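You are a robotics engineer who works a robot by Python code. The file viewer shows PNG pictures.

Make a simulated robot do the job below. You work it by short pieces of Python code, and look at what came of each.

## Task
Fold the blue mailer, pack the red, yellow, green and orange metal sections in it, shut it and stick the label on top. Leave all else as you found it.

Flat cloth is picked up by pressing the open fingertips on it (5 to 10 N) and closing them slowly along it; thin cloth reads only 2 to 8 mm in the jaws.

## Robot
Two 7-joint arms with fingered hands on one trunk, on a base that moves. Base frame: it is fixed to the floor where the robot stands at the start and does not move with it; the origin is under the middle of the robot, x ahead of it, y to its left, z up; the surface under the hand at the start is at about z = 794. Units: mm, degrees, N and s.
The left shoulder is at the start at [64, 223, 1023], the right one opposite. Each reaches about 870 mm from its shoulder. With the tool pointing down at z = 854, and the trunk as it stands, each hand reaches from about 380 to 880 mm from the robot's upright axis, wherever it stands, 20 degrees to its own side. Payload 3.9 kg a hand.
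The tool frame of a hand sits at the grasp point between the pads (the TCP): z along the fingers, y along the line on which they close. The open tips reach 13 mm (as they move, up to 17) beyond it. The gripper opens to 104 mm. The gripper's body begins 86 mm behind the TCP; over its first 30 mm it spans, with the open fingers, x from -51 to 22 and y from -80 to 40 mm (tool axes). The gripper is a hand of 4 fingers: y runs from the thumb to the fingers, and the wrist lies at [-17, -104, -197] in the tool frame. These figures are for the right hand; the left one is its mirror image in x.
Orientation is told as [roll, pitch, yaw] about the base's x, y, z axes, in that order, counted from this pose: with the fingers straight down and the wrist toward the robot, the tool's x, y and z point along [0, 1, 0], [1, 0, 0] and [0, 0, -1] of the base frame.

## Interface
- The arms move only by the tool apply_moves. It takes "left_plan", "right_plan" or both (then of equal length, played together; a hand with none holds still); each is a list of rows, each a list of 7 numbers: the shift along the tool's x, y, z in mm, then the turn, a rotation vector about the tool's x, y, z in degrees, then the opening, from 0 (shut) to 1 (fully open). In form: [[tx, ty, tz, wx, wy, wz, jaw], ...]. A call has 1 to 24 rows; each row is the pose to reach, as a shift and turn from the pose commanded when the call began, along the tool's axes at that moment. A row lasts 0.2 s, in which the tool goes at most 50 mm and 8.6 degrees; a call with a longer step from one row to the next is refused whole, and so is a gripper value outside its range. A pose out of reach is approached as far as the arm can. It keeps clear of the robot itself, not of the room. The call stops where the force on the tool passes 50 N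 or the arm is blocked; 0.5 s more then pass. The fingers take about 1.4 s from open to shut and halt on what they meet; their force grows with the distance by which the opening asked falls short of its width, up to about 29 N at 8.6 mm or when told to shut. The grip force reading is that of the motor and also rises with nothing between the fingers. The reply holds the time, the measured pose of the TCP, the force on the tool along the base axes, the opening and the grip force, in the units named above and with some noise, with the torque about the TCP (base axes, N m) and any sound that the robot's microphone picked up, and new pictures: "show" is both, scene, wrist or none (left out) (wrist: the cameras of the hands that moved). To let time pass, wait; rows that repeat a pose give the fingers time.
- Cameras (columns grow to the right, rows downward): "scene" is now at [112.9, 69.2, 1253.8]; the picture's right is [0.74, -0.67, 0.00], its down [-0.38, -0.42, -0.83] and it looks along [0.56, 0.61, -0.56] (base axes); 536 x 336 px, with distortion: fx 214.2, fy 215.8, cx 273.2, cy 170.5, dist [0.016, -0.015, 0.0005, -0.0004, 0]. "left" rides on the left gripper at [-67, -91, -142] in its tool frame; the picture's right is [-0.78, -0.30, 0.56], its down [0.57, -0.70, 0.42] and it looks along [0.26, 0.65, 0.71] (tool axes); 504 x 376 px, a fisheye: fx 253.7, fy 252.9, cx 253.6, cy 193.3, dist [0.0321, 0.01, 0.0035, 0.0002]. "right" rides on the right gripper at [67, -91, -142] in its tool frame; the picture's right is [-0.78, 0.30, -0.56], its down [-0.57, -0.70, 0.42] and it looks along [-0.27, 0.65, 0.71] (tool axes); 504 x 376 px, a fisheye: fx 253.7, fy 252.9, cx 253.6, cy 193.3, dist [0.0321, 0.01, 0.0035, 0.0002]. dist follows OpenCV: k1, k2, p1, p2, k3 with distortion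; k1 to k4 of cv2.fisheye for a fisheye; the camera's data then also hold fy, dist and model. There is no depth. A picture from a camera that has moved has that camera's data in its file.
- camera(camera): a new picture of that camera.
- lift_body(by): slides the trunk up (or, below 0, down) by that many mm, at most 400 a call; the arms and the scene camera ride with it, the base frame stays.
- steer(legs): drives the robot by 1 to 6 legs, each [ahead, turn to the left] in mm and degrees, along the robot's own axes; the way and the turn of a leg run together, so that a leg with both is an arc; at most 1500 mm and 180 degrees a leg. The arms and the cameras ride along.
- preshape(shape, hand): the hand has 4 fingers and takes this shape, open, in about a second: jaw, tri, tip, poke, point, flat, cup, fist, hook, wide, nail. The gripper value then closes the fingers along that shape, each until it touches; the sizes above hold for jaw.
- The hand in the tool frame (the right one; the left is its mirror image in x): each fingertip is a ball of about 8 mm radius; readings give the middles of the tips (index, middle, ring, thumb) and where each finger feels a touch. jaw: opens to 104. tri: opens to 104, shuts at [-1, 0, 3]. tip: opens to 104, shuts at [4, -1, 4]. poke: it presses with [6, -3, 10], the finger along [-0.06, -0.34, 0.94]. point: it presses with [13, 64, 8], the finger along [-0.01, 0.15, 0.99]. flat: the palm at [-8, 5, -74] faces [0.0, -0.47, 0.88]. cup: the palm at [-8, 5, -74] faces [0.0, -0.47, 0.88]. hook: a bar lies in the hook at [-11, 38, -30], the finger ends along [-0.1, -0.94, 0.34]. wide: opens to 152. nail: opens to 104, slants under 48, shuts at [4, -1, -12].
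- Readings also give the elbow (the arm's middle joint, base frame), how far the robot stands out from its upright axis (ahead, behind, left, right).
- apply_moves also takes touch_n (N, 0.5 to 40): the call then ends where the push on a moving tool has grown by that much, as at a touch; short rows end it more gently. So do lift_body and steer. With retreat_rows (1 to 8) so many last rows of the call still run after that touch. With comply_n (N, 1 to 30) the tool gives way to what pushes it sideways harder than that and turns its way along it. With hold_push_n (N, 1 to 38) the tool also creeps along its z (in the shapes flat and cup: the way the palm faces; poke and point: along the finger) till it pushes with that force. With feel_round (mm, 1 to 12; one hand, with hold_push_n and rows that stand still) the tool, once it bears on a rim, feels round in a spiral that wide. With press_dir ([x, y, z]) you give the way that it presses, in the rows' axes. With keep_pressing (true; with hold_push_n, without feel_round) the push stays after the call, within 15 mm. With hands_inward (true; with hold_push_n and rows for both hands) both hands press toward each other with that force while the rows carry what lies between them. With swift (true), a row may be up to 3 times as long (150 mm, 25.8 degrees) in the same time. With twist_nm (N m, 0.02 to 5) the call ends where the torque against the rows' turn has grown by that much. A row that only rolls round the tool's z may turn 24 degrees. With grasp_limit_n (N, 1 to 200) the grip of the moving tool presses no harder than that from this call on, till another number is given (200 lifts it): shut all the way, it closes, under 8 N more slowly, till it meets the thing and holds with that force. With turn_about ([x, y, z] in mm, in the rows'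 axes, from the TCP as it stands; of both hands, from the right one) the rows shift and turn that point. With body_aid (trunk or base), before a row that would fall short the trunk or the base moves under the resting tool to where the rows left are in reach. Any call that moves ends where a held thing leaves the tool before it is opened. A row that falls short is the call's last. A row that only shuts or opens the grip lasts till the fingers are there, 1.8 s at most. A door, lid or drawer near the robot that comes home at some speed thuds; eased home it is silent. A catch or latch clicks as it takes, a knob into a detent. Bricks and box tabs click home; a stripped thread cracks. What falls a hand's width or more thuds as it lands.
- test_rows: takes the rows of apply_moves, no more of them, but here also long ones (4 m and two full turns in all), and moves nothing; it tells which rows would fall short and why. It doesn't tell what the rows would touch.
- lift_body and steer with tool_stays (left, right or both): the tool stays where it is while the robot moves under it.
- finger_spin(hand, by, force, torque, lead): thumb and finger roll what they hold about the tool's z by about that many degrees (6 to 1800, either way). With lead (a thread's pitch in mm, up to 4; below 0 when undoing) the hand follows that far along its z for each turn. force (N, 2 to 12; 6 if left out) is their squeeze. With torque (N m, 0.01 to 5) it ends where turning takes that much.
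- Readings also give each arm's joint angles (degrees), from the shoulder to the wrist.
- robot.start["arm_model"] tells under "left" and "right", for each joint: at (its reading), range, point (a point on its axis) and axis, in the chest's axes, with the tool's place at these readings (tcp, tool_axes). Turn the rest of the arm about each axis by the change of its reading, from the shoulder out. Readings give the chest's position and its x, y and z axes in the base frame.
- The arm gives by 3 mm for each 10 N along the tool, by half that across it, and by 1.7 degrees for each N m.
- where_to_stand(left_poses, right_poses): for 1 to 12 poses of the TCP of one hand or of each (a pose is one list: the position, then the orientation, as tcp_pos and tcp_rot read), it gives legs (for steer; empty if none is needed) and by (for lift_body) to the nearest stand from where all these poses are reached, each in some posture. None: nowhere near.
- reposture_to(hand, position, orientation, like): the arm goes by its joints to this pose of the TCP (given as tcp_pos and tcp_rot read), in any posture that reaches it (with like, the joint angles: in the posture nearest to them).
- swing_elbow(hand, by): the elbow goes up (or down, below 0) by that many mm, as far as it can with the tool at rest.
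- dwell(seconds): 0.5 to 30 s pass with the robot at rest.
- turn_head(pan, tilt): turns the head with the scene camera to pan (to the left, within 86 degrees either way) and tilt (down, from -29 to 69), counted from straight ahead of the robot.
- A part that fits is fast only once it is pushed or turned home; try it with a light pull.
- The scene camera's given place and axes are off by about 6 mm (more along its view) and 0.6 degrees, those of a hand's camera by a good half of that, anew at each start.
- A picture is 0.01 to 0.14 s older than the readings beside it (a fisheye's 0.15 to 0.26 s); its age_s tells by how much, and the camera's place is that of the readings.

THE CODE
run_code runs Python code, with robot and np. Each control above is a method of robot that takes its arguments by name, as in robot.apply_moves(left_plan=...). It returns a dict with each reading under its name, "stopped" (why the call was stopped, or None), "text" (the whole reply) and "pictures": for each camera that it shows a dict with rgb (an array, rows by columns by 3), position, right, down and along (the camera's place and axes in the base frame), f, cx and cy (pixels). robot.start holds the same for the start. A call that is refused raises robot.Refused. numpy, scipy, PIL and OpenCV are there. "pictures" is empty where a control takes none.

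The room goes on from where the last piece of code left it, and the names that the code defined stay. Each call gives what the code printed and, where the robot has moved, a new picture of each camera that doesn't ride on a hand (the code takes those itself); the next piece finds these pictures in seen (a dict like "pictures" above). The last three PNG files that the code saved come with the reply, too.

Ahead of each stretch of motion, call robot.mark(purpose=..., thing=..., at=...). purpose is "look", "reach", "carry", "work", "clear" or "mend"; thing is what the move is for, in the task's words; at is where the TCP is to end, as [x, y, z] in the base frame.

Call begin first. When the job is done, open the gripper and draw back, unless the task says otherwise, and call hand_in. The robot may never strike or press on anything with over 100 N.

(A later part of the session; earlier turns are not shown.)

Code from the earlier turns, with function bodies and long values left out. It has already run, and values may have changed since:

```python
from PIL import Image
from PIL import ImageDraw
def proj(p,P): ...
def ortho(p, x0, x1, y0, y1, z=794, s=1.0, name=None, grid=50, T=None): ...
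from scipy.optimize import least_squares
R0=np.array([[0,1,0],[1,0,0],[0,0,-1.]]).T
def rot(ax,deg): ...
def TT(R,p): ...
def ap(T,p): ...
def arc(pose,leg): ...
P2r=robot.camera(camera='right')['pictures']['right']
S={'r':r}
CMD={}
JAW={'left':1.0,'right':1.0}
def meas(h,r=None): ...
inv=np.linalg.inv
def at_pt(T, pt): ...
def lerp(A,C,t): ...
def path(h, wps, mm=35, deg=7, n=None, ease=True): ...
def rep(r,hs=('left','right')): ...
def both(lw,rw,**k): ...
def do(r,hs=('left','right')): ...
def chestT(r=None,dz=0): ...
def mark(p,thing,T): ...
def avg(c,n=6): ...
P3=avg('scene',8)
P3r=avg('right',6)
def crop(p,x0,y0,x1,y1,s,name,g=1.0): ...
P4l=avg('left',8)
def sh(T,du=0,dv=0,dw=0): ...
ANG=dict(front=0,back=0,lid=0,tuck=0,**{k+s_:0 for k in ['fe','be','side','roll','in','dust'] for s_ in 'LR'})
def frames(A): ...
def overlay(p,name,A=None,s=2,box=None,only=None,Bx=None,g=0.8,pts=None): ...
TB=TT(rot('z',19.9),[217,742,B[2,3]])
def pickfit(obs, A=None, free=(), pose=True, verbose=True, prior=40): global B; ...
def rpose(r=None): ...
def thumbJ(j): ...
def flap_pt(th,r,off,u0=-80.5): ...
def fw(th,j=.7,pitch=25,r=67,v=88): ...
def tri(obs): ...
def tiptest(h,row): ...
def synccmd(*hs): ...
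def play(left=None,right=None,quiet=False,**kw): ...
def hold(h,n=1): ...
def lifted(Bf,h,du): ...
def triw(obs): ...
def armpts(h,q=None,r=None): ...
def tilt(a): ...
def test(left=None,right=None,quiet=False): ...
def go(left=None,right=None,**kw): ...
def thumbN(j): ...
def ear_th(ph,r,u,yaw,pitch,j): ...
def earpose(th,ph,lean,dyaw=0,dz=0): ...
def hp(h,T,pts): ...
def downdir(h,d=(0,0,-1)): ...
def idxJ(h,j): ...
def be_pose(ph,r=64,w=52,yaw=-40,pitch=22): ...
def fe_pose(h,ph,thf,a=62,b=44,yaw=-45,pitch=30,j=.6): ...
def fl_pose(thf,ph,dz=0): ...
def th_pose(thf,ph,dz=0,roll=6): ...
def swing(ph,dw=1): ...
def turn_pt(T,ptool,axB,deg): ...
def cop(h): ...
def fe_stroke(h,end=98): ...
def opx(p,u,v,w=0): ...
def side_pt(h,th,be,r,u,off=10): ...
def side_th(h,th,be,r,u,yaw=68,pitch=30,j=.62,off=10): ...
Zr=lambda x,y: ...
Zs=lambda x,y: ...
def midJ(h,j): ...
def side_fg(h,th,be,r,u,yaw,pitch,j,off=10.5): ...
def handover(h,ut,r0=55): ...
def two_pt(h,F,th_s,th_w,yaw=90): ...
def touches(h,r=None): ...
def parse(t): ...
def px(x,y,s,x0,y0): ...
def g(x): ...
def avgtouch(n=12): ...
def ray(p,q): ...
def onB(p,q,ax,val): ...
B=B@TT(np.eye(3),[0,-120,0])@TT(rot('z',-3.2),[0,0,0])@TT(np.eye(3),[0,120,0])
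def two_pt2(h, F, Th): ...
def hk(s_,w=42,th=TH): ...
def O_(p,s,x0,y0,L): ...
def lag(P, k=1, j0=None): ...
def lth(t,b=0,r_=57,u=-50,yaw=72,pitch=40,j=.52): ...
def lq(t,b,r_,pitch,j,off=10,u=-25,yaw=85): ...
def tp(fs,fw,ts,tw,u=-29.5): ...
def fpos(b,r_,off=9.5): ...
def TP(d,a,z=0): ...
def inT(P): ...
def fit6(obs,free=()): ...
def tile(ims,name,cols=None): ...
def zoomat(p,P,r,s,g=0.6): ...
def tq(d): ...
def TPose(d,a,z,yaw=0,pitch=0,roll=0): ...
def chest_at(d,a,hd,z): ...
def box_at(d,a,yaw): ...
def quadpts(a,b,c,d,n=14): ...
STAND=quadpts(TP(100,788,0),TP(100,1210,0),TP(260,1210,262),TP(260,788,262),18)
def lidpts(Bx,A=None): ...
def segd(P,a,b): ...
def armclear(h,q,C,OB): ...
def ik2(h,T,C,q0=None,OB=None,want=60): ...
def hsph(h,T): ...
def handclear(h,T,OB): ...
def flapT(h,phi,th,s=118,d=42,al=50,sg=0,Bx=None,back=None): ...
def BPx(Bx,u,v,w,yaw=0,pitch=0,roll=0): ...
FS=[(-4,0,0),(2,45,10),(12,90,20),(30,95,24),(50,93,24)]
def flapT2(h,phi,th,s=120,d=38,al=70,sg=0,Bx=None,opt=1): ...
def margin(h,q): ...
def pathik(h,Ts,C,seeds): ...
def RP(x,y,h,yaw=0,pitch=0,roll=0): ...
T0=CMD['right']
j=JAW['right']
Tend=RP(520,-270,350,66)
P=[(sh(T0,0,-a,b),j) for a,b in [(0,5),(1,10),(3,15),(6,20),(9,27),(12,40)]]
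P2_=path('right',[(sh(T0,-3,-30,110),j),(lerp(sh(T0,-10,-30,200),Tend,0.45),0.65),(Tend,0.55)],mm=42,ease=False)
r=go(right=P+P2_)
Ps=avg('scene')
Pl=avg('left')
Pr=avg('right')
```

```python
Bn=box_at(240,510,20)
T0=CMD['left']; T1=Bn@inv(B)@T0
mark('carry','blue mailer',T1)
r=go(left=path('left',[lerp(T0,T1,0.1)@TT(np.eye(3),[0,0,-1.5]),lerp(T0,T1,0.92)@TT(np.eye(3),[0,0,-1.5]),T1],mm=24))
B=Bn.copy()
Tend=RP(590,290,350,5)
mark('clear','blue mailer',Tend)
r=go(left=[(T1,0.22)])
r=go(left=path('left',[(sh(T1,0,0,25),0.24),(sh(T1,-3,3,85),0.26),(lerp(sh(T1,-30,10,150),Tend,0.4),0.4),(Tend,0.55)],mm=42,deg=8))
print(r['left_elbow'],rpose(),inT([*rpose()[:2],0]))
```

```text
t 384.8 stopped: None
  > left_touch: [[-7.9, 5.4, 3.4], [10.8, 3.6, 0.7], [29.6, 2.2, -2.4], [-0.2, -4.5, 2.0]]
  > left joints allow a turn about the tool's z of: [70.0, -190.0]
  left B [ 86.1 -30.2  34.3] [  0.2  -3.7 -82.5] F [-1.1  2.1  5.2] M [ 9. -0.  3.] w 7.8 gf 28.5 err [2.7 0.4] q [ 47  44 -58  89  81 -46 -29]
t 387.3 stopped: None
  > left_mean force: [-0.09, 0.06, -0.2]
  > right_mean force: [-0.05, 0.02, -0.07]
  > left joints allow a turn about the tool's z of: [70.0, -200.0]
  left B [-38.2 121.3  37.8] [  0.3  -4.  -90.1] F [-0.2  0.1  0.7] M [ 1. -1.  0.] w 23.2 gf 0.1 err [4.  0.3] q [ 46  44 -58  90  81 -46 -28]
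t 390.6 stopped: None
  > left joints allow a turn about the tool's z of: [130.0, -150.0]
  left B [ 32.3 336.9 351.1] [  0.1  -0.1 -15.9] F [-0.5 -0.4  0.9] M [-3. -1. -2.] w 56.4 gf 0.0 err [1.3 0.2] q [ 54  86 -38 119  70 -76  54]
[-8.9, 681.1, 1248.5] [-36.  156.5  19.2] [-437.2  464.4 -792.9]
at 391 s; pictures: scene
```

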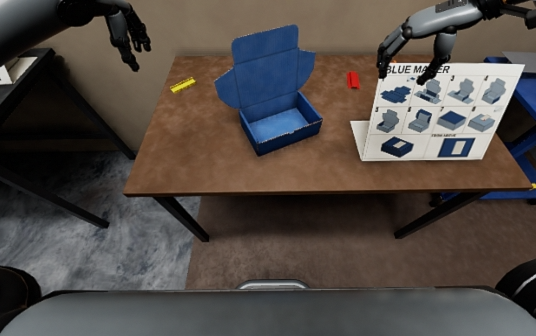

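```python
goal=np.r_[TP(-108,637)[:2],19.9+20]
p0=np.array(S['r']['robot x, y, heading']); p0=rpose()
def legs_(x): return [[70,x[0]],[x[1],0],[80,x[2]]]
def f(x):
    p=p0
    for l in legs_(x): p=arc(p,l)
    return p-goal
s=least_squares(f,[-30,230,50]); legs=[[round(float(a),1),round(float(b),1)] for a,b in legs_(s.x)]; print(legs)
# swept clearance of hands and arms
OB=np.r_[STAND,lidpts(B)]
R0_=TT(rot('z',p0[2]),[p0[0],p0[1],0]); p=p0; mn={}
for l in legs:
    for k in range(8):
        p=arc(p,[l[0]/8,l[1]/8]); M=TT(rot('z',p[2]),[p[0],p[1],0])@inv(R0_)
        for h in ('left','right'):
            c=min(handclear(h,M@meas(h),OB),armclear(h,np.array(S['r'][h+'_joint angles']),M@chestT(),OB),np.linalg.norm(OB-(M@meas(h))[:3,3],axis=1).min()-45)
            mn[h]=min(mn.get(h,1e9),c)
        mn['along']=max(mn.get('along',0),inT(ap(M@meas('right'),[-17,-104,-197]))[1])
print(mn)
if min(mn['left'],mn['right'])>20:
    Rg=TT(rot('z',goal[2]),[goal[0],goal[1],0])
    mark('reach','red metal section',Rg@inv(R0_)@CMD['right'])
    r=do(robot.steer(legs=legs)); synccmd('left','right'); print(rpose(),inT([*rpose()[:2],793]),r['chest position'])
```

```text
[[70.0, -35.8], [234.1, 0.0], [80.0, 56.6]]
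{'left': np.float64(31.313353204675764), 'right': np.float64(40.3659148899233), 'along': np.float64(1217.2380672552376)}
t 396.9 stopped: None
  left B [221.6 283.  350.2] [-0.2  0.   4.5] F [0.6 0.4 0.6] M [ 4. -2. -1.] w 56.4 gf 0.0 err [197.2  20.2] q [ 54  86 -38 119  70 -77  54]
  right B [ 144.  -278.2  349.3] [-0.3  0.  65.5] F [-0.6 -0.4 -0.9] M [2. 1. 1.] w 57.7 gf 0.1 err [396.3  20.2] q [ 120   97 -124   97  -36   60  116]
[333.7 104.1  39.2] [-107.4  639.5    0.1] [333.7, 104.1, 1217.3]
at 397 s; pictures: scene
```

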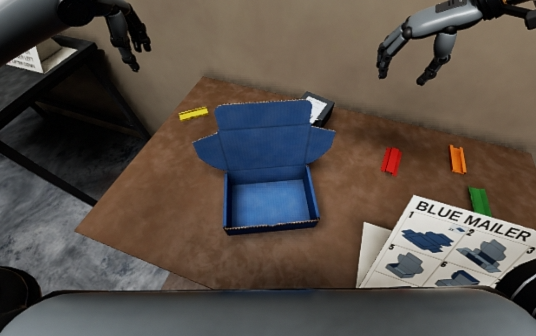

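```python
Qs=avg('scene',10); Ql=avg('left',10); Qr=avg('right',10)
tile([ortho(p,380,720,-1200,-780,z=0,s=1.8,T=TB) for p in (Qs,Qr)]+[ortho(p,400,740,-300,120,z=0,s=1.8,T=TB) for p in (Qs,Ql)],'s.png',2)
overlay(Qs,'l.png',ANG,6,(185,90,345,245),g=0.7)
tile([Image.fromarray(Ql['rgb']).resize((756,564),Image.BICUBIC),Image.fromarray(Qr['rgb']).resize((756,564),Image.BICUBIC)],'r.png')
for p in (Qs,Ql,Qr): print(inT(p['position']))
```

```text
[  8.4 598.3 618.6]
[294.3 264.6 495.2]
[391.2 808.6 494.3]
at 397 s; pictures: s.png, l.png, r.png
```

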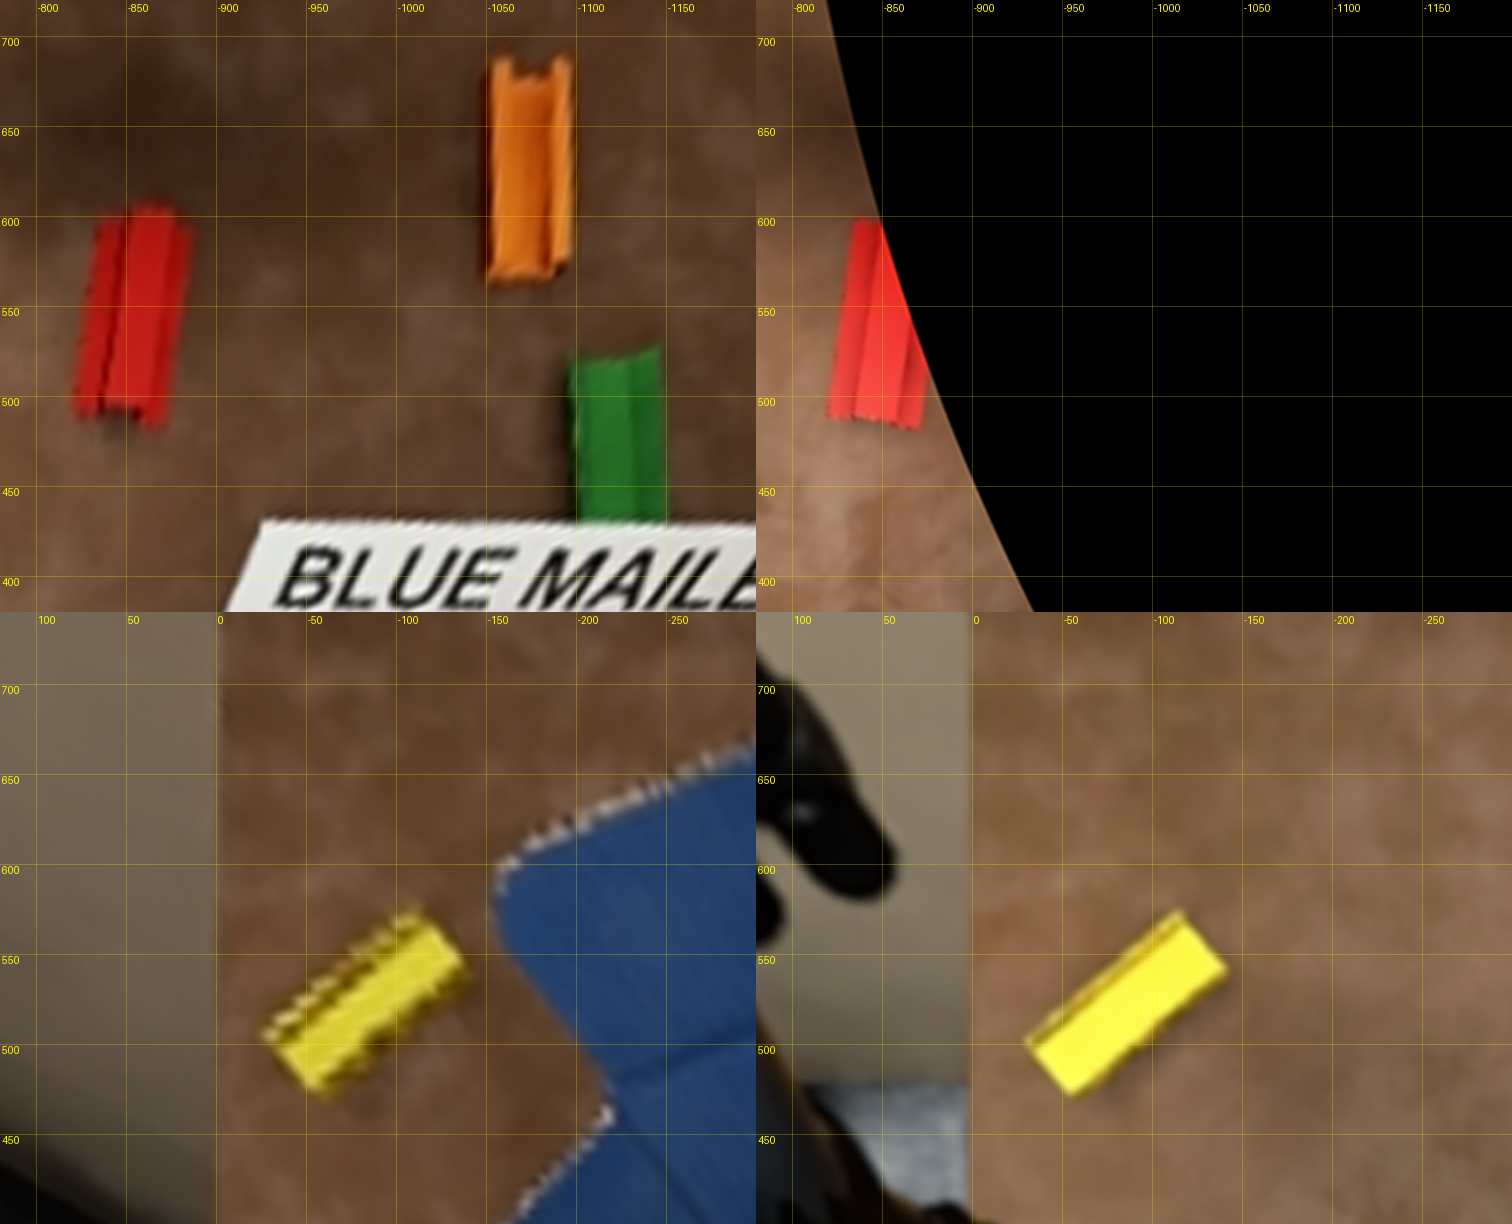

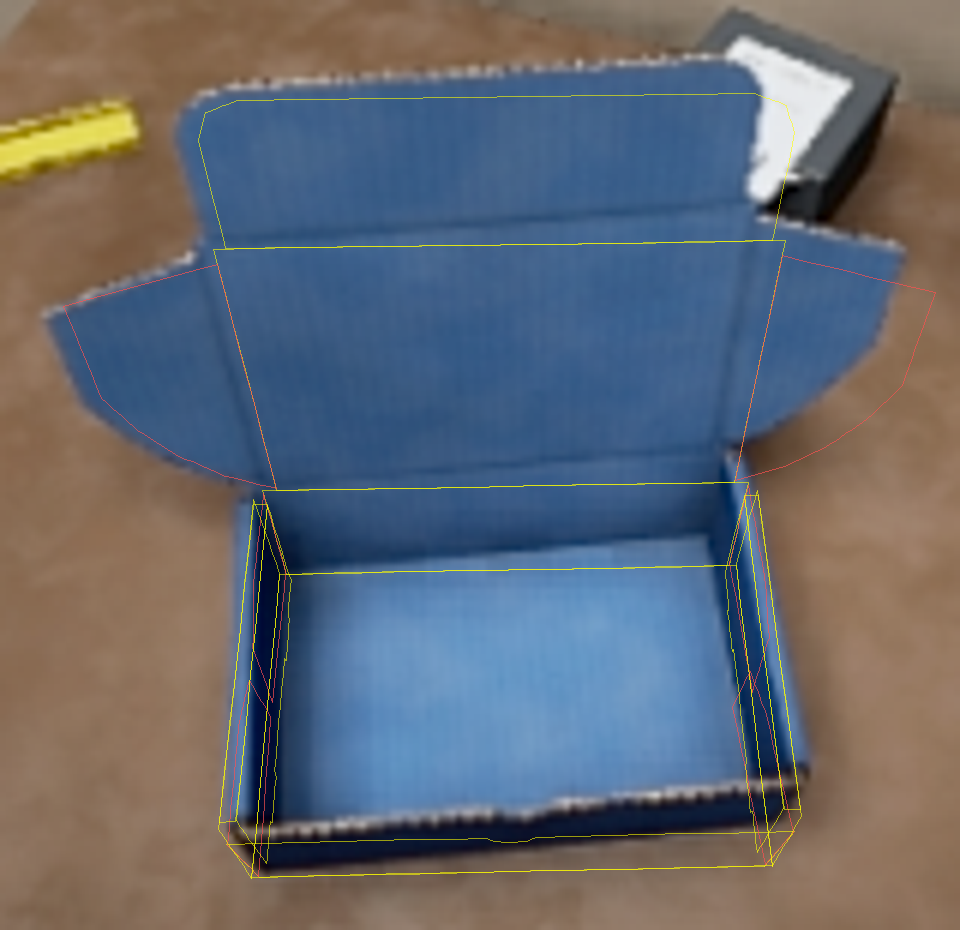

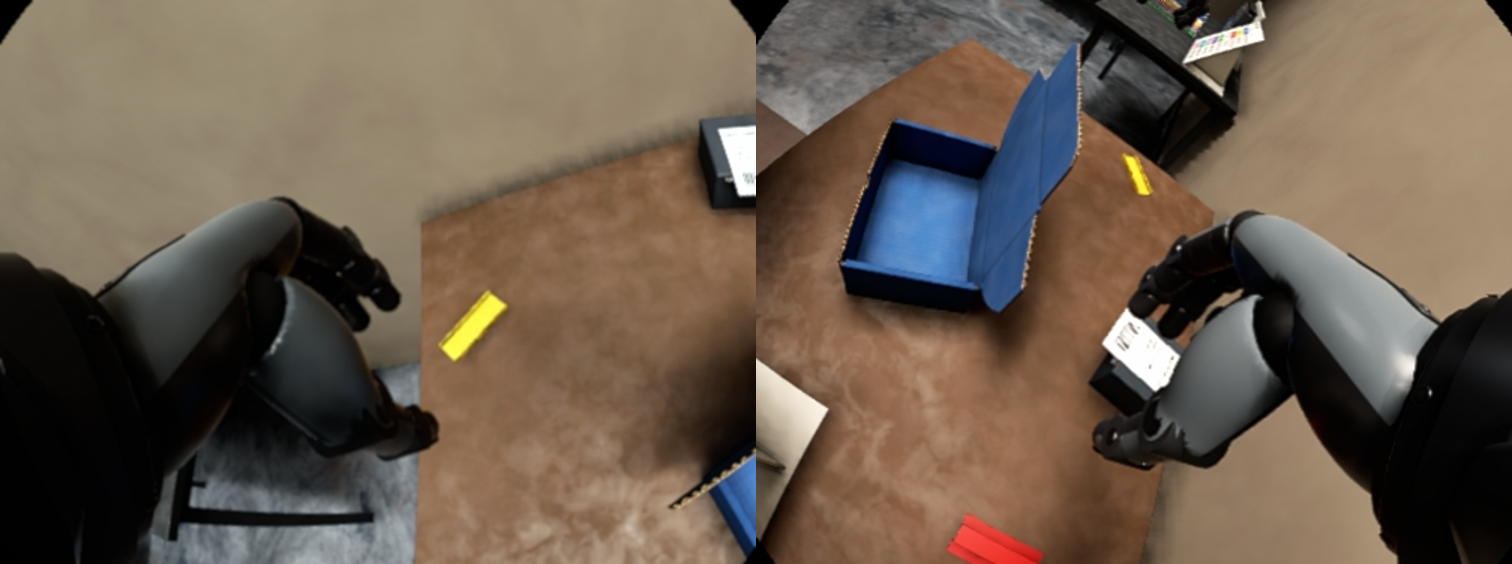

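```python
obs=O_(Qs,6,185,90,[(232,838,'front',-157,120),(806,778,'front',-157,-120),(44,317,'dustL',286,180),(906,250,'dustR',286,-180)])+O_(Qr,1.5,0,0,[(895-756,120,'front',-157,120),(840-756,261,'front',-157,-120),(846-756,292,'base',-80.5,-123.75),(978-756,311,'base',80.5,-123.75)])+O_(Ql,1.5,0,0,[(670,508,'dustL',286,180)])
pickfit(obs,free=('front','back','lid'))
overlay(Qs,'l.png',ANG,6,(185,90,345,245),g=0.7)
overlay(Qr,'r.png',ANG,4,(40,20,240,220),g=0.7)
Z=[zoomat(Qs,TP(543,851,5),20,10,0.8),zoomat(Qs,TP(620,1068,5),20,10,0.8),zoomat(Qs,TP(480,1118,5),20,10,0.8),zoomat(Qs,TP(520,85,5),20,10,0.8),zoomat(Ql,TP(520,85,5),25,8,1.3),zoomat(Qr,TP(520,85,5),20,10,1.0),zoomat(Qr,TP(520,851,5),40,5,0.8),zoomat(P4l,TP(463,1118,5),25,8,0.8),zoomat(Pl,TP(463,1118,5),20,10,0.8),zoomat(Pl,TP(620,1068,5),20,10,0.8),zoomat(P4l,TP(543,851,5),25,8,0.8),zoomat(P4l,TP(620,1068,5),25,8,0.8)]
tile([z[0] for z in Z],'s.png',4); print([z[1] for z in Z])
```

```text
pickfit [19.2  3.1  4.3] {'front': np.float64(80.8), 'back': np.float64(105.3), 'lid': np.float64(-29.0)} [ 0.5 -1.3 -2.3 -0.3 -0.4 -0.4 -2.2  0.3 -2.1  0.1  0.3 -0.5  4.9  0.7 -5.4  0.9  1.2 -0.4]
[(371, 139), (437, 139), (458, 178), (173, 93), (289, 192), (234, 95), (111, 324), (187, 0), (126, 73), (101, 103), (145, 61), (149, 31)]
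at 397 s; pictures: l.png, r.png, s.png
```

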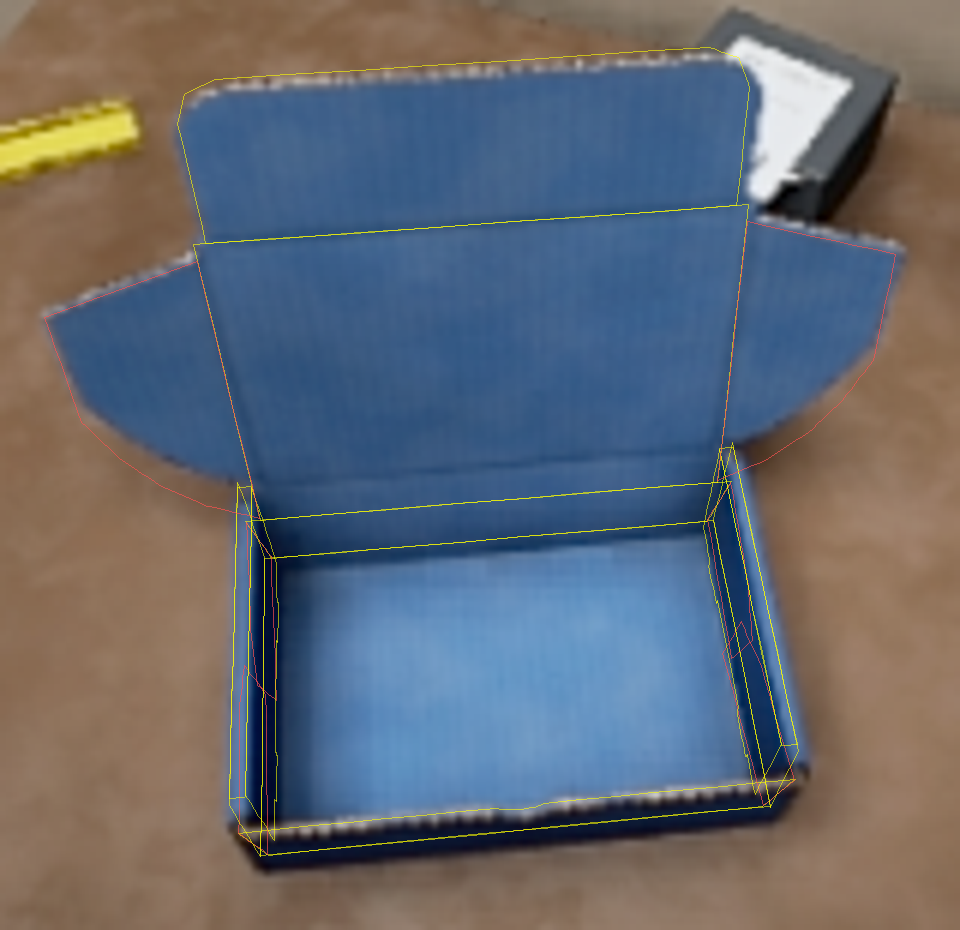

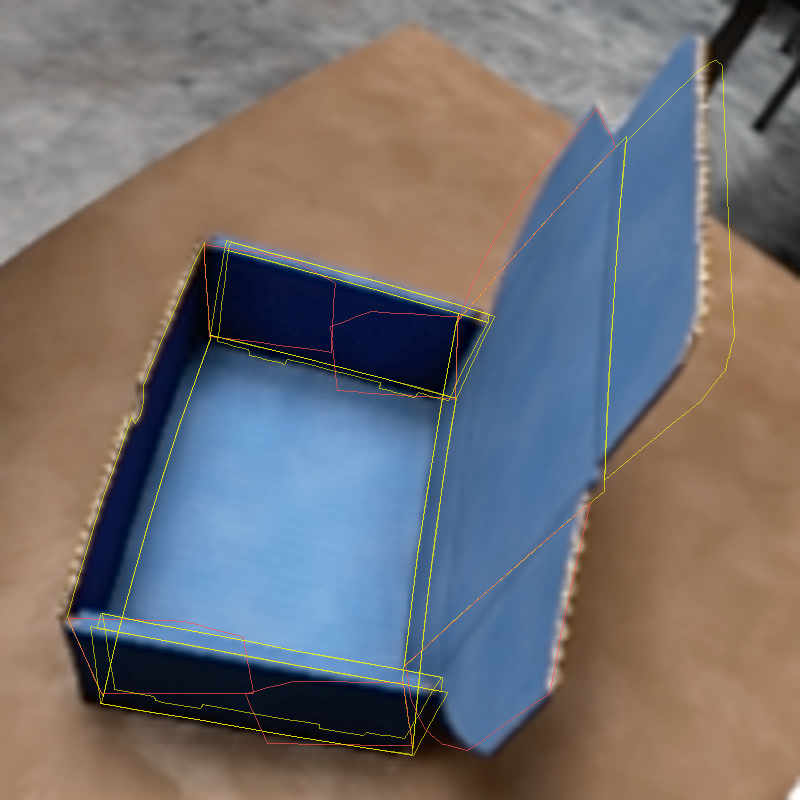

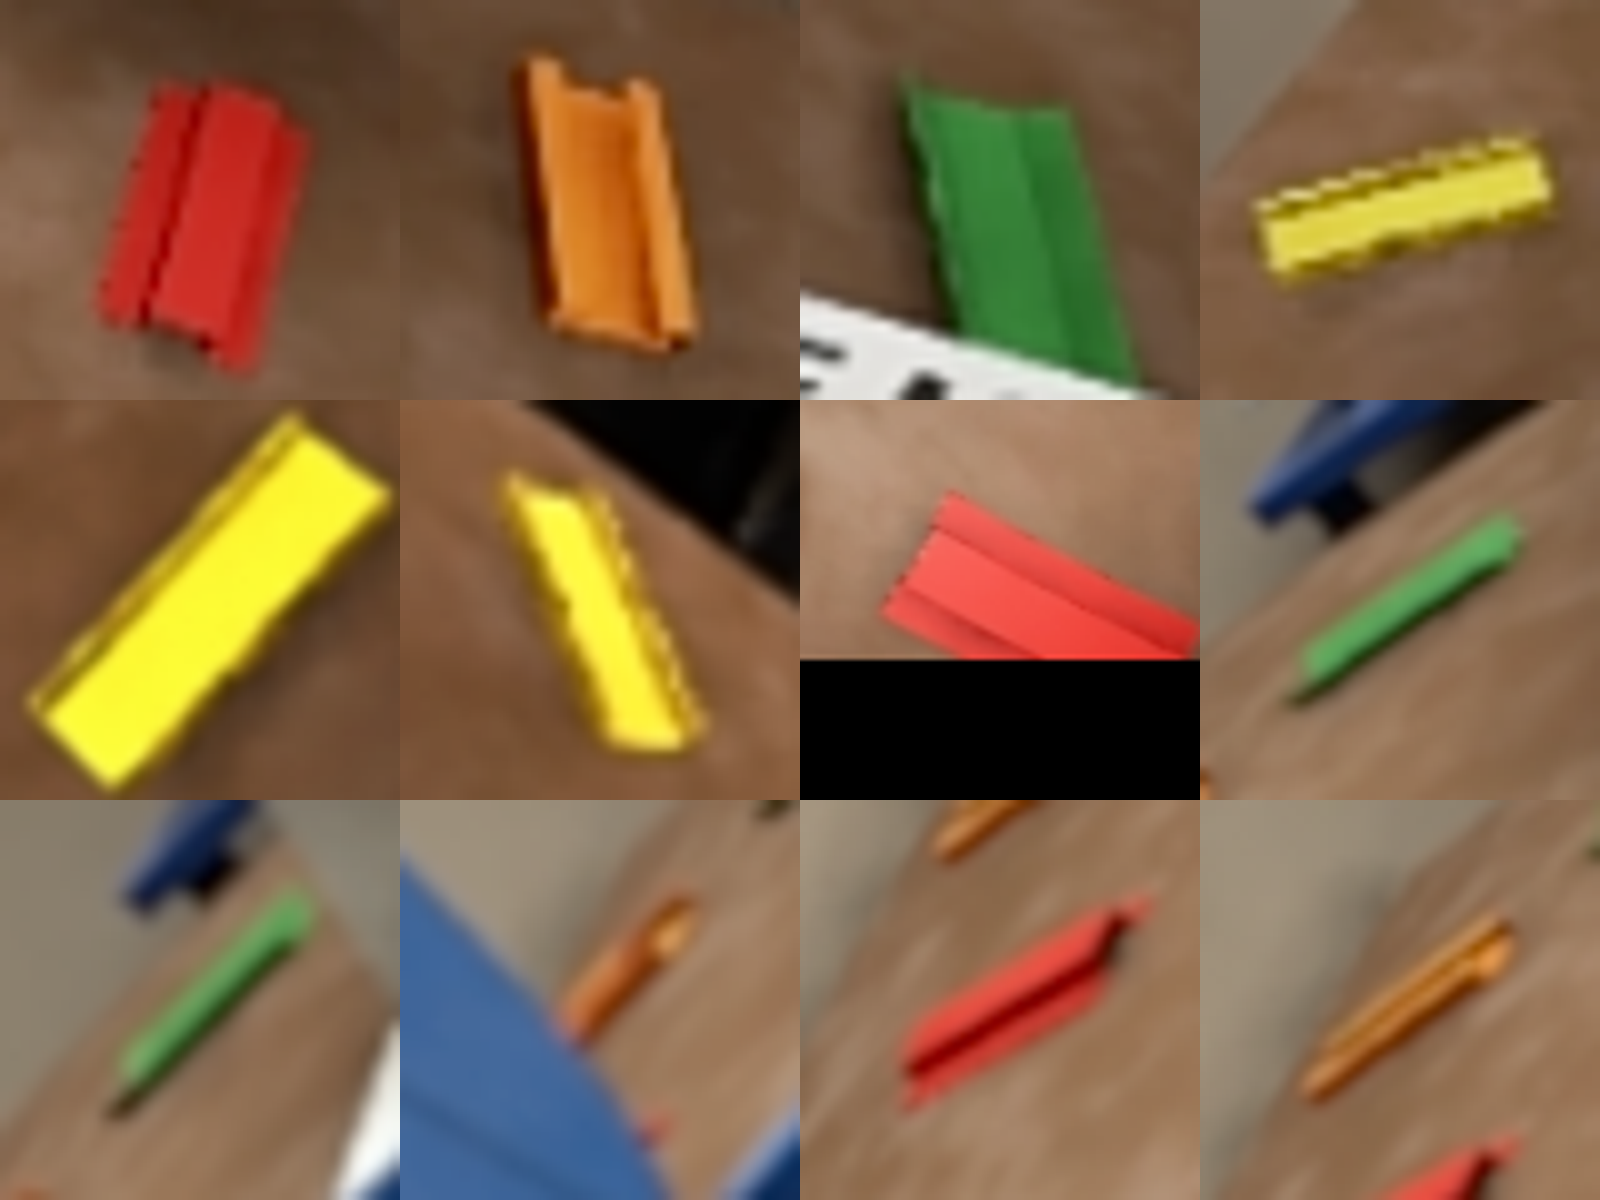

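```python
B=Bn.copy(); ANG.update(front=85,back=86,lid=-1)
obs=O_(Qs,6,185,90,[(236,838,'front',-157,120),(803,780,'front',-157,-120),(44,317,'dustL',286,180),(906,250,'dustR',286,-180),(265,870,'base',-80.5,123.75),(775,820,'base',-80.5,-123.75)])+O_(Qr,4,40,20,[(203,243,'front',-157,120),(66,618,'front',-157,-120),(85,702,'base',-80.5,-123.75),(598,103,'dustL',286,180),(553,690,'dustR',286,-180)])+O_(Ql,1.5,0,0,[(670,508,'dustL',286,180)])
pickfit(obs,free=('front','back'))
print(inT(B[:3,3]),np.degrees(np.arctan2(B[1,0],B[0,0]))-19.9)
overlay(Qs,'l.png',ANG,6,(185,90,345,245),g=0.7)
# section models: profile points (across, height), length
def secpts(prof,L): return np.array([[x,a,h] for x in (-L/2,L/2) for a,h in prof],float)
def drawsec(p,Tsec,prof,L,r,s,g=0.8):
    im,(x0,y0)=zoomat(p,Tsec[:3,3],r,s,g); d=ImageDraw.Draw(im,'RGBA')
    uv=(proj(p,ap(Tsec,secpts(prof,L)))-[x0-.5,y0-.5])*s; n=len(prof)
    for k in (0,n): d.line([tuple(x) for x in uv[k:k+n]],fill=(0,255,255,255))
    for i in range(n): d.line([tuple(uv[i]),tuple(uv[i+n])],fill=(0,255,255,110))
    return im
SEC={'red':[box_at(541,851,-7),[(-26,0),(-13,0),(-13,12),(13,12),(13,0),(26,0)],110],
 'yellow':[box_at(520,85,-50),[(-18,12),(-18,0),(18,0),(18,12)],110],
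 'green':[box_at(464,1115,2),[(-23,14),(-11,0),(11,0),(23,14)],110],
 'orange':[box_at(619,1066,0),[(-10,15),(-19,15),(-19,0),(19,0),(19,15),(10,15)],110]}
def showsec(L,name='s.png',cols=4): tile([drawsec(p,*SEC[k],r,400//(2*r),g) for k,p,r,g in L],name,cols)
VIEWS=[('red',Qs,20,.8),('red',Qr,40,.8),('red',P4l,25,.8),('red',P2r,25,.8),('yellow',Qs,20,.8),('yellow',Ql,25,1.3),('yellow',Qr,20,1),('yellow',P3r,20,1),('green',Qs,20,.8),('green',P4l,20,.8),('green',Pl,20,.8),('green',P2r,20,.8),('orange',Qs,20,.8),('orange',P4l,20,.8),('orange',P2r,20,.8),('orange',P3,20,.8)]
showsec(VIEWS)
```

```text
pickfit [11.2  1.4  4.5] {'front': np.float64(86.5), 'back': np.float64(85.4)} [ 0.3 -1.1 -1.3 -0.6 -0.8 -1.8 -1.4 -1.4 -0.8  0.1 -0.3 -0.2 -0.7 -0.7 -0.7 -0.6 -0.3 -0.3  0.3 -0.9  0.3 -0.6  2.7 -0.2]
[250.  504.9   0. ] 24.45364440202396
at 397 s; pictures: l.png, s.png
```

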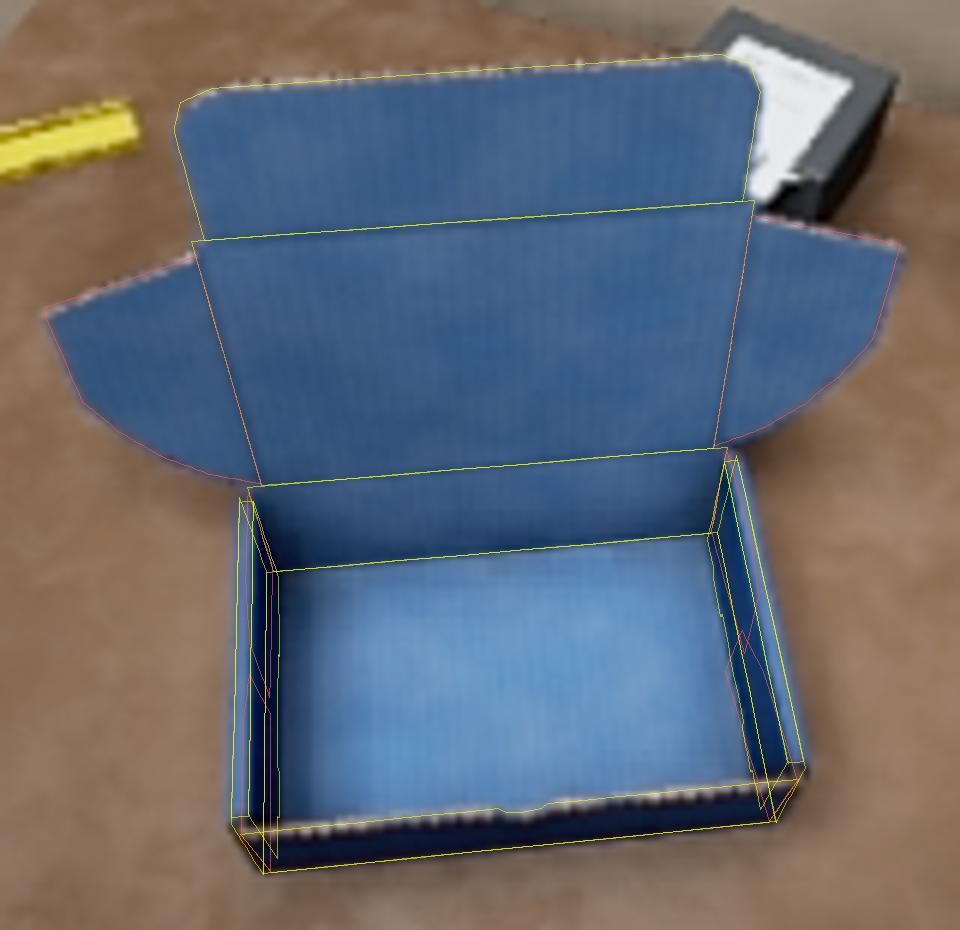

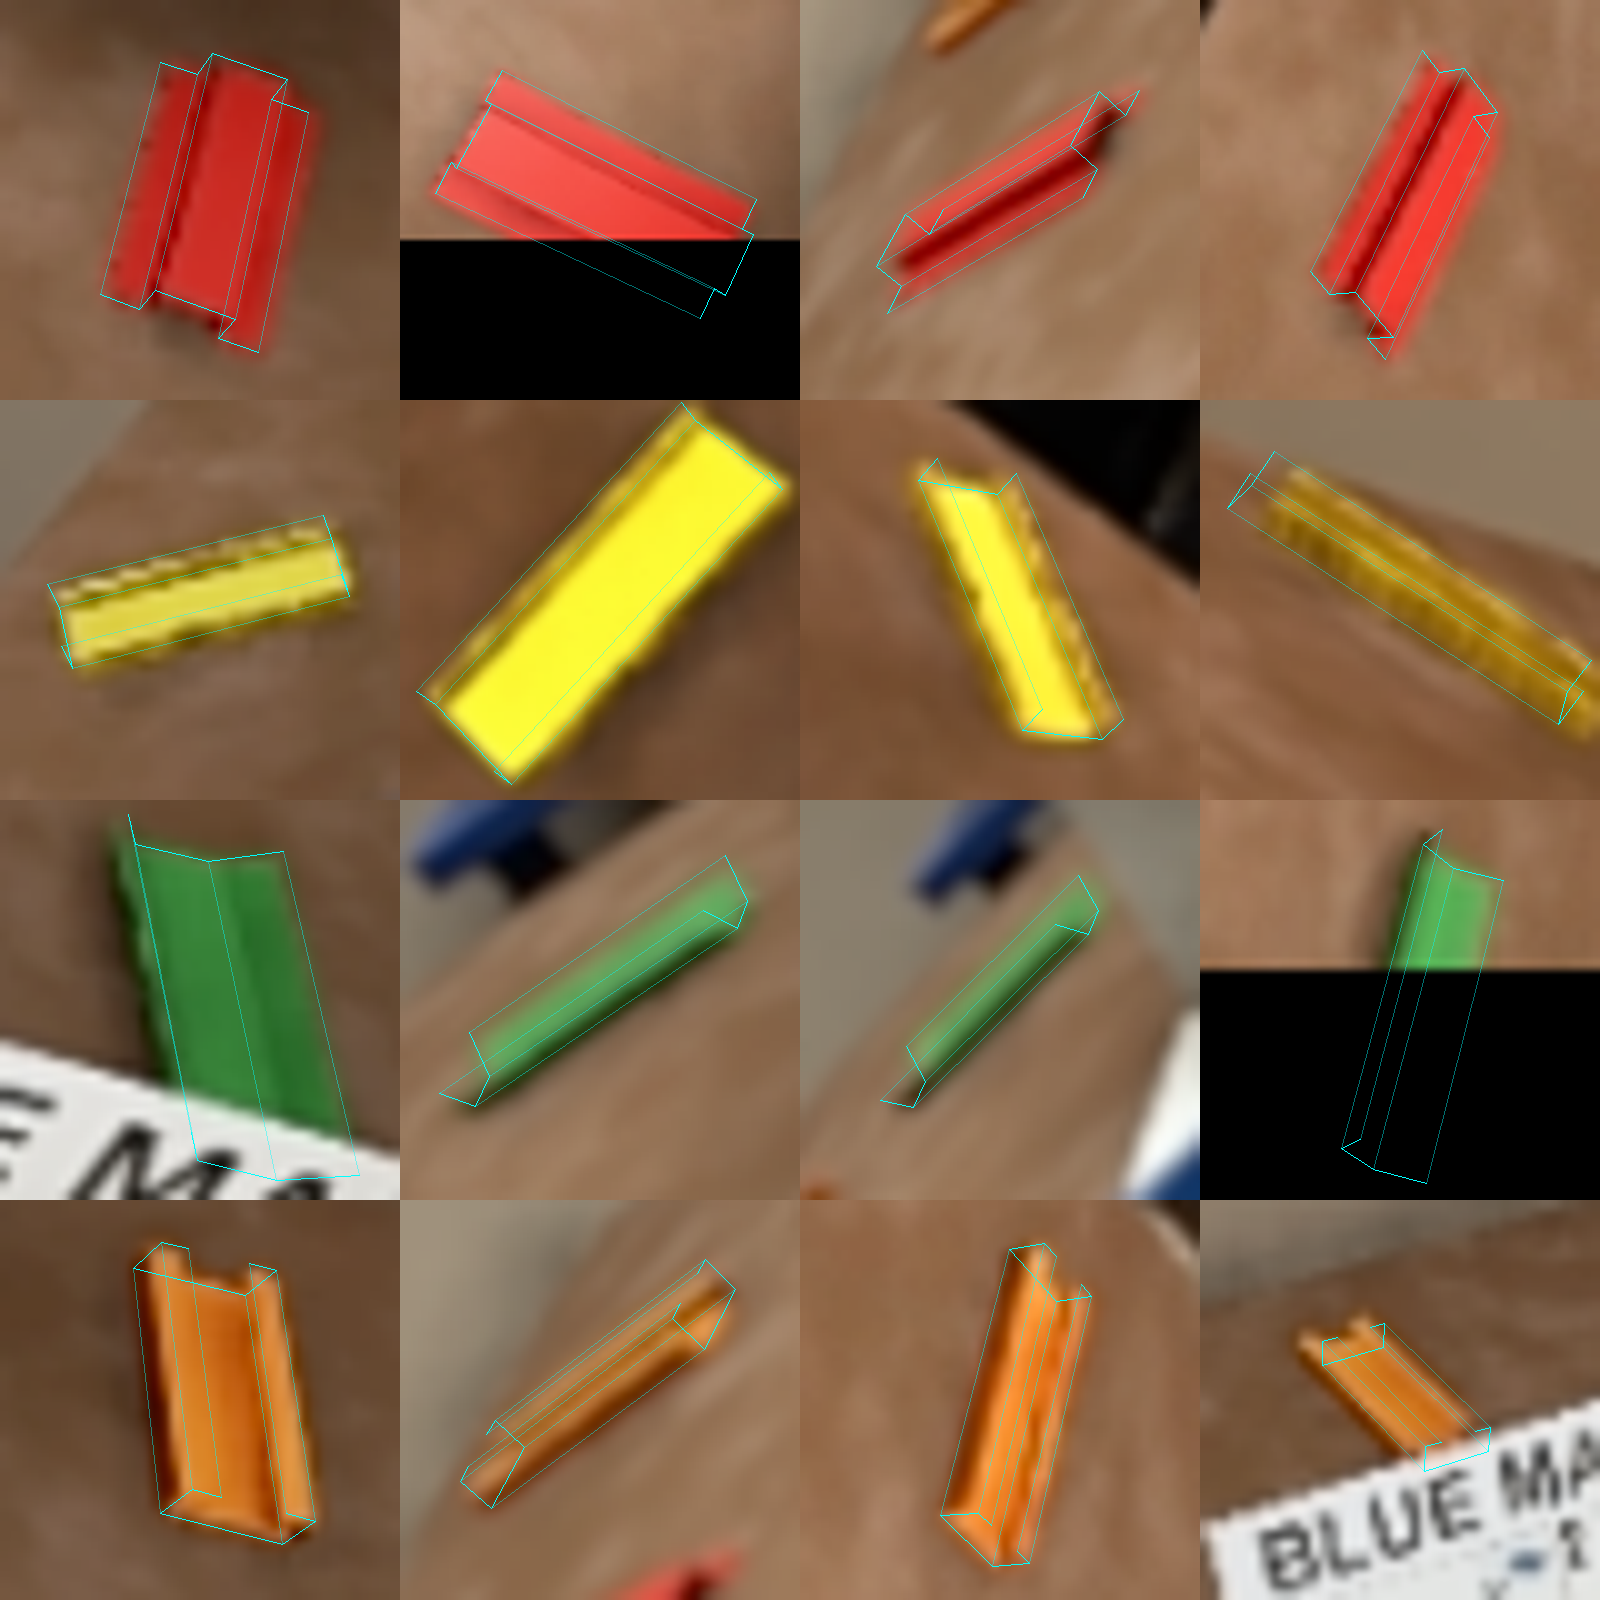

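```python
def handview(p,h,x=0,name=None):
    T=meas(h)@TT(np.array([[0,0,1],[0,1,0],[-1,0,0.]]),[x,0,0])  # picture: up = -z of the tool, left = +y
    return ortho(p,-25,175,-130,110,z=0,s=3,grid=20,T=T)
Qs2=dict(Qs); Qs2['rgb']=(255*(Qs['rgb']/255.)**0.55).astype(np.uint8)
tile([handview(Qs2,'right',0),handview(Qs2,'left',0)],'s.png')
print(S['r']['right_fingertips'],ap(inv(meas('right')),Qs['position']),ap(inv(meas('left')),Qs['position']))
```

```text
[[10.0, 35.9, 4.3], [-11.0, 37.2, 3.9], [-33.2, 36.3, 0.2], [0.1, -37.4, 3.2]] [ 469.    87.3 -271.8] [-250.  -490.5 -267.6]
at 397 s; pictures: s.png
```

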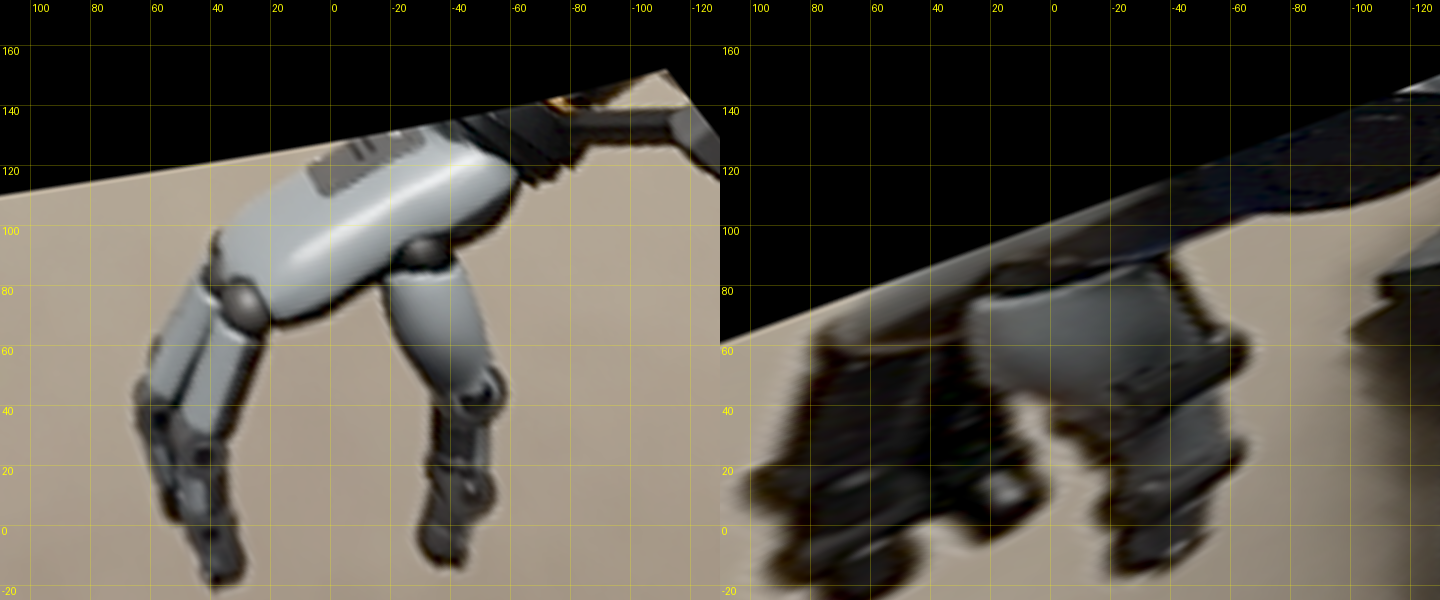

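```python
SEC['red'][0]=box_at(540,852.5,-7.3); SEC['yellow'][0]=box_at(519.5,86,-50); SEC['green'][0]=box_at(463,1112,2); SEC['orange'][0]=box_at(619,1065.5,0)
def graspT(h,k,yaw,hh,pitch=0,roll=0,xo=6):
    # hand over section k; yaw +-90 from its axis; the section's middle lies xo toward the ring finger
    return at_pt(SEC[k][0]@TT(rot('z',yaw)@rot('y',-pitch+1e-9)@rot('x',roll+1e-9)@R0,[0,0,hh]),[xo if h=='left' else -xo,0,0])
def status(r=None):
    r=r or S['r']; OB=np.r_[STAND,lidpts(B)]
    for h in ('left','right'):
        q=np.array(r[h+'_joint angles']); print(h,'tcp',inT(meas(h)[:3,3]),'elbow',inT(r[h+'_elbow']),'arm clear',round(armclear(h,q,chestT(),OB)),'hand clear',round(handclear(h,meas(h),OB)),'chest',r['chest position'][2])
TR=graspT('right','red',90,45); TL=graspT('left','yellow',90,45,pitch=5)
print(test(left=path('left',[graspT('left','yellow',90,12,pitch=5)]),right=path('right',[graspT('right','red',90,12)])))
PB=both([(lerp(CMD['left'],TL@TT(np.eye(3),[0,0,-150]),0.6),0.55),(TL@TT(np.eye(3),[0,0,-40]),0.55),(TL,0.55)],[(TR@TT(np.eye(3),[0,0,-60]),0.45),(TR,0.42)],mm=42)
OB=np.r_[STAND,lidpts(B)]
for h in PB: print(h,len(PB[h]),min(round(handclear(h,T,OB)) for T,_ in PB[h]))
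print(test(**PB))
```

```text
test 13 ['every row is in reach']
True
left 10 155
right 10 138
test 10 ['every row is in reach']
True
at 397 s; pictures: scene
```

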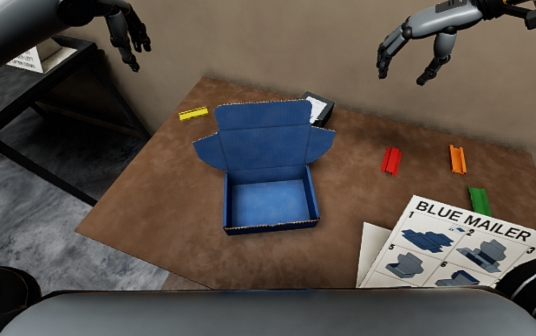

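```python
mark('reach','red metal section',graspT('right','red',90,13))
r=play(**PB); status()
Hl=avg('left',4); Hr=avg('right',4)
def secview(p,k,h=None,r=90,s=4,g=0.8,tipz=True):
    im=drawsec(p,*SEC[k],r,s,g); return im
tile([secview(Hr,'red'),secview(Hl,'yellow',g=1.1)],'s.png')
```

```text
t 399.5 stopped: None
  > left joints allow a turn about the tool's z of: [30.0, -40.0]
  > right joints allow a turn about the tool's z of: [200.0, -290.0]
  left B [419.7 263.1  45. ] [ 0.2 -5.1 15.5] F [-0.9 -0.1  0. ] M [ 1. -1. -1.] w 56.7 gf 0.0 err [1.1 0.2] q [ 54  38 -63  53  33 -46  65]
  right B [ 113.4 -433.6   42.9] [ 0.   0.1 58.4] F [ 0.2 -0.2 -0.2] M [-1.  1.  1.] w 43.2 gf 0.2 err [2.6 0.2] q [  70   81 -120   73   -4   45   65]
left tcp [523.1  91.6  45. ] elbow [ 85.8 214.8 303.7] arm clear 84 hand clear 162 chest 1216.9
right tcp [532.8 852.7  42.9] elbow [ 263.  1012.7  442.3] arm clear 103 hand clear 180 chest 1216.9
at 400 s; pictures: scene, s.png
```

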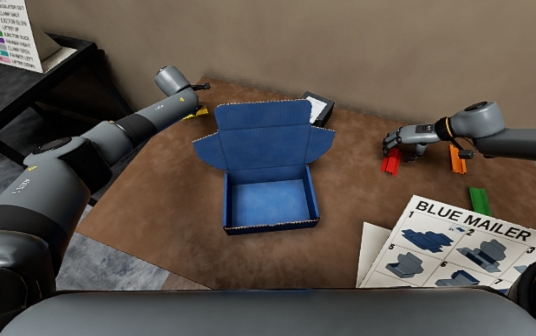

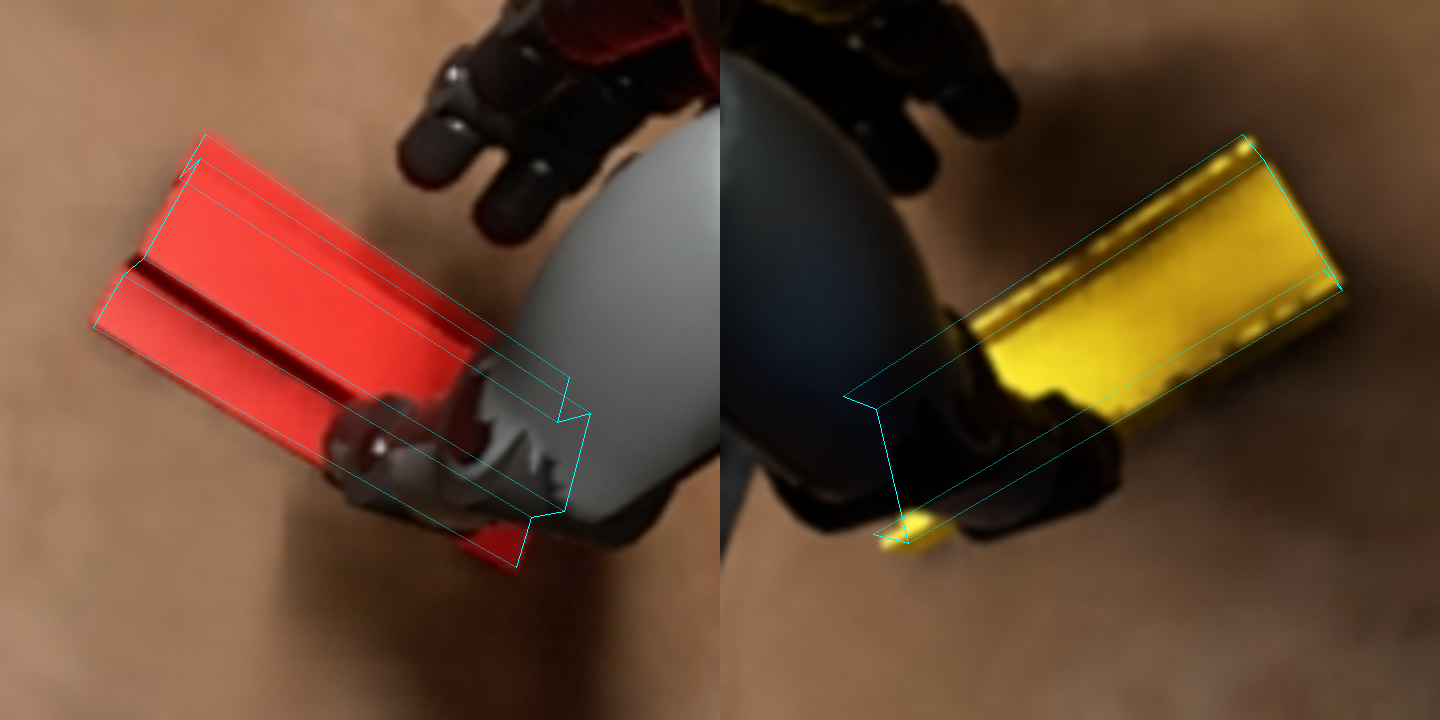

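```python
SEC['yellow'][0]=SEC['yellow'][0]@TT(np.eye(3),[0,-2,0])
TL=graspT('left','yellow',90,15,pitch=1); TR=graspT('right','red',90,19,pitch=1)
PB=both([(TL,0.5)],[(TR,0.40)],mm=10)
r=go(**PB)
r=go(right=path('right',[graspT('right','red',90,11,pitch=1)],mm=2,ease=False),touch_n=2)
print(inT(meas('right')[:3,3]),inT(meas('left')[:3,3]),r['right_touch'],inT(CMD['right'][:3,3]))
```

```text
t 400.8 stopped: None
  > left joints allow a turn about the tool's z of: [20.0, -20.0]
  > right joints allow a turn about the tool's z of: [210.0, -360.0]
  left B [418.9 261.8  15.1] [-0.2 -1.  15.4] F [-0.7  0.4  0.1] M [1. 1. 0.] w 51.4 gf 0.1 err [1.7 0.2] q [ 56  33 -64  43  39 -44  59]
  right B [ 114.9 -434.5   16.3] [ 0.  -1.1 58.4] F [-0.6 -0.1  0.4] M [1. 0. 1.] w 41.9 gf 0.1 err [3.  0.2] q [  66   78 -118   69    0   46   61]
t 402.1 stopped: stopped in row 4 (right hand): the force on the tool changed by as much as was asked; the commanded pose now lies on the row's line, as far along as the tool got
  > right joints allow a turn about the tool's z of: [210.0, -360.0]
  > stopped in row 4 (right hand): the force on the tool changed by as much as was asked; the commanded pose now lies on the row's line, as far along as the tool got
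  right B [ 116.1 -434.3   17.2] [-0.1 -1.1 58.4] F [-0.1  0.3  0. ] M [ 1. -3. -6.] w 41.8 gf 0.1 err [2.  0.2] q [  66   78 -118   69    0   46   62]
Traceback (most recent call last):
  File "code178", line 6, in <module>
    print(inT(meas('right')[:3,3]),inT(meas('left')[:3,3]),r['right_touch'],inT(CMD['right'][:3,3]))
                                                           ~^^^^^^^^^^^^^^^
KeyError: 'right_touch'
at 402 s; pictures: scene
```

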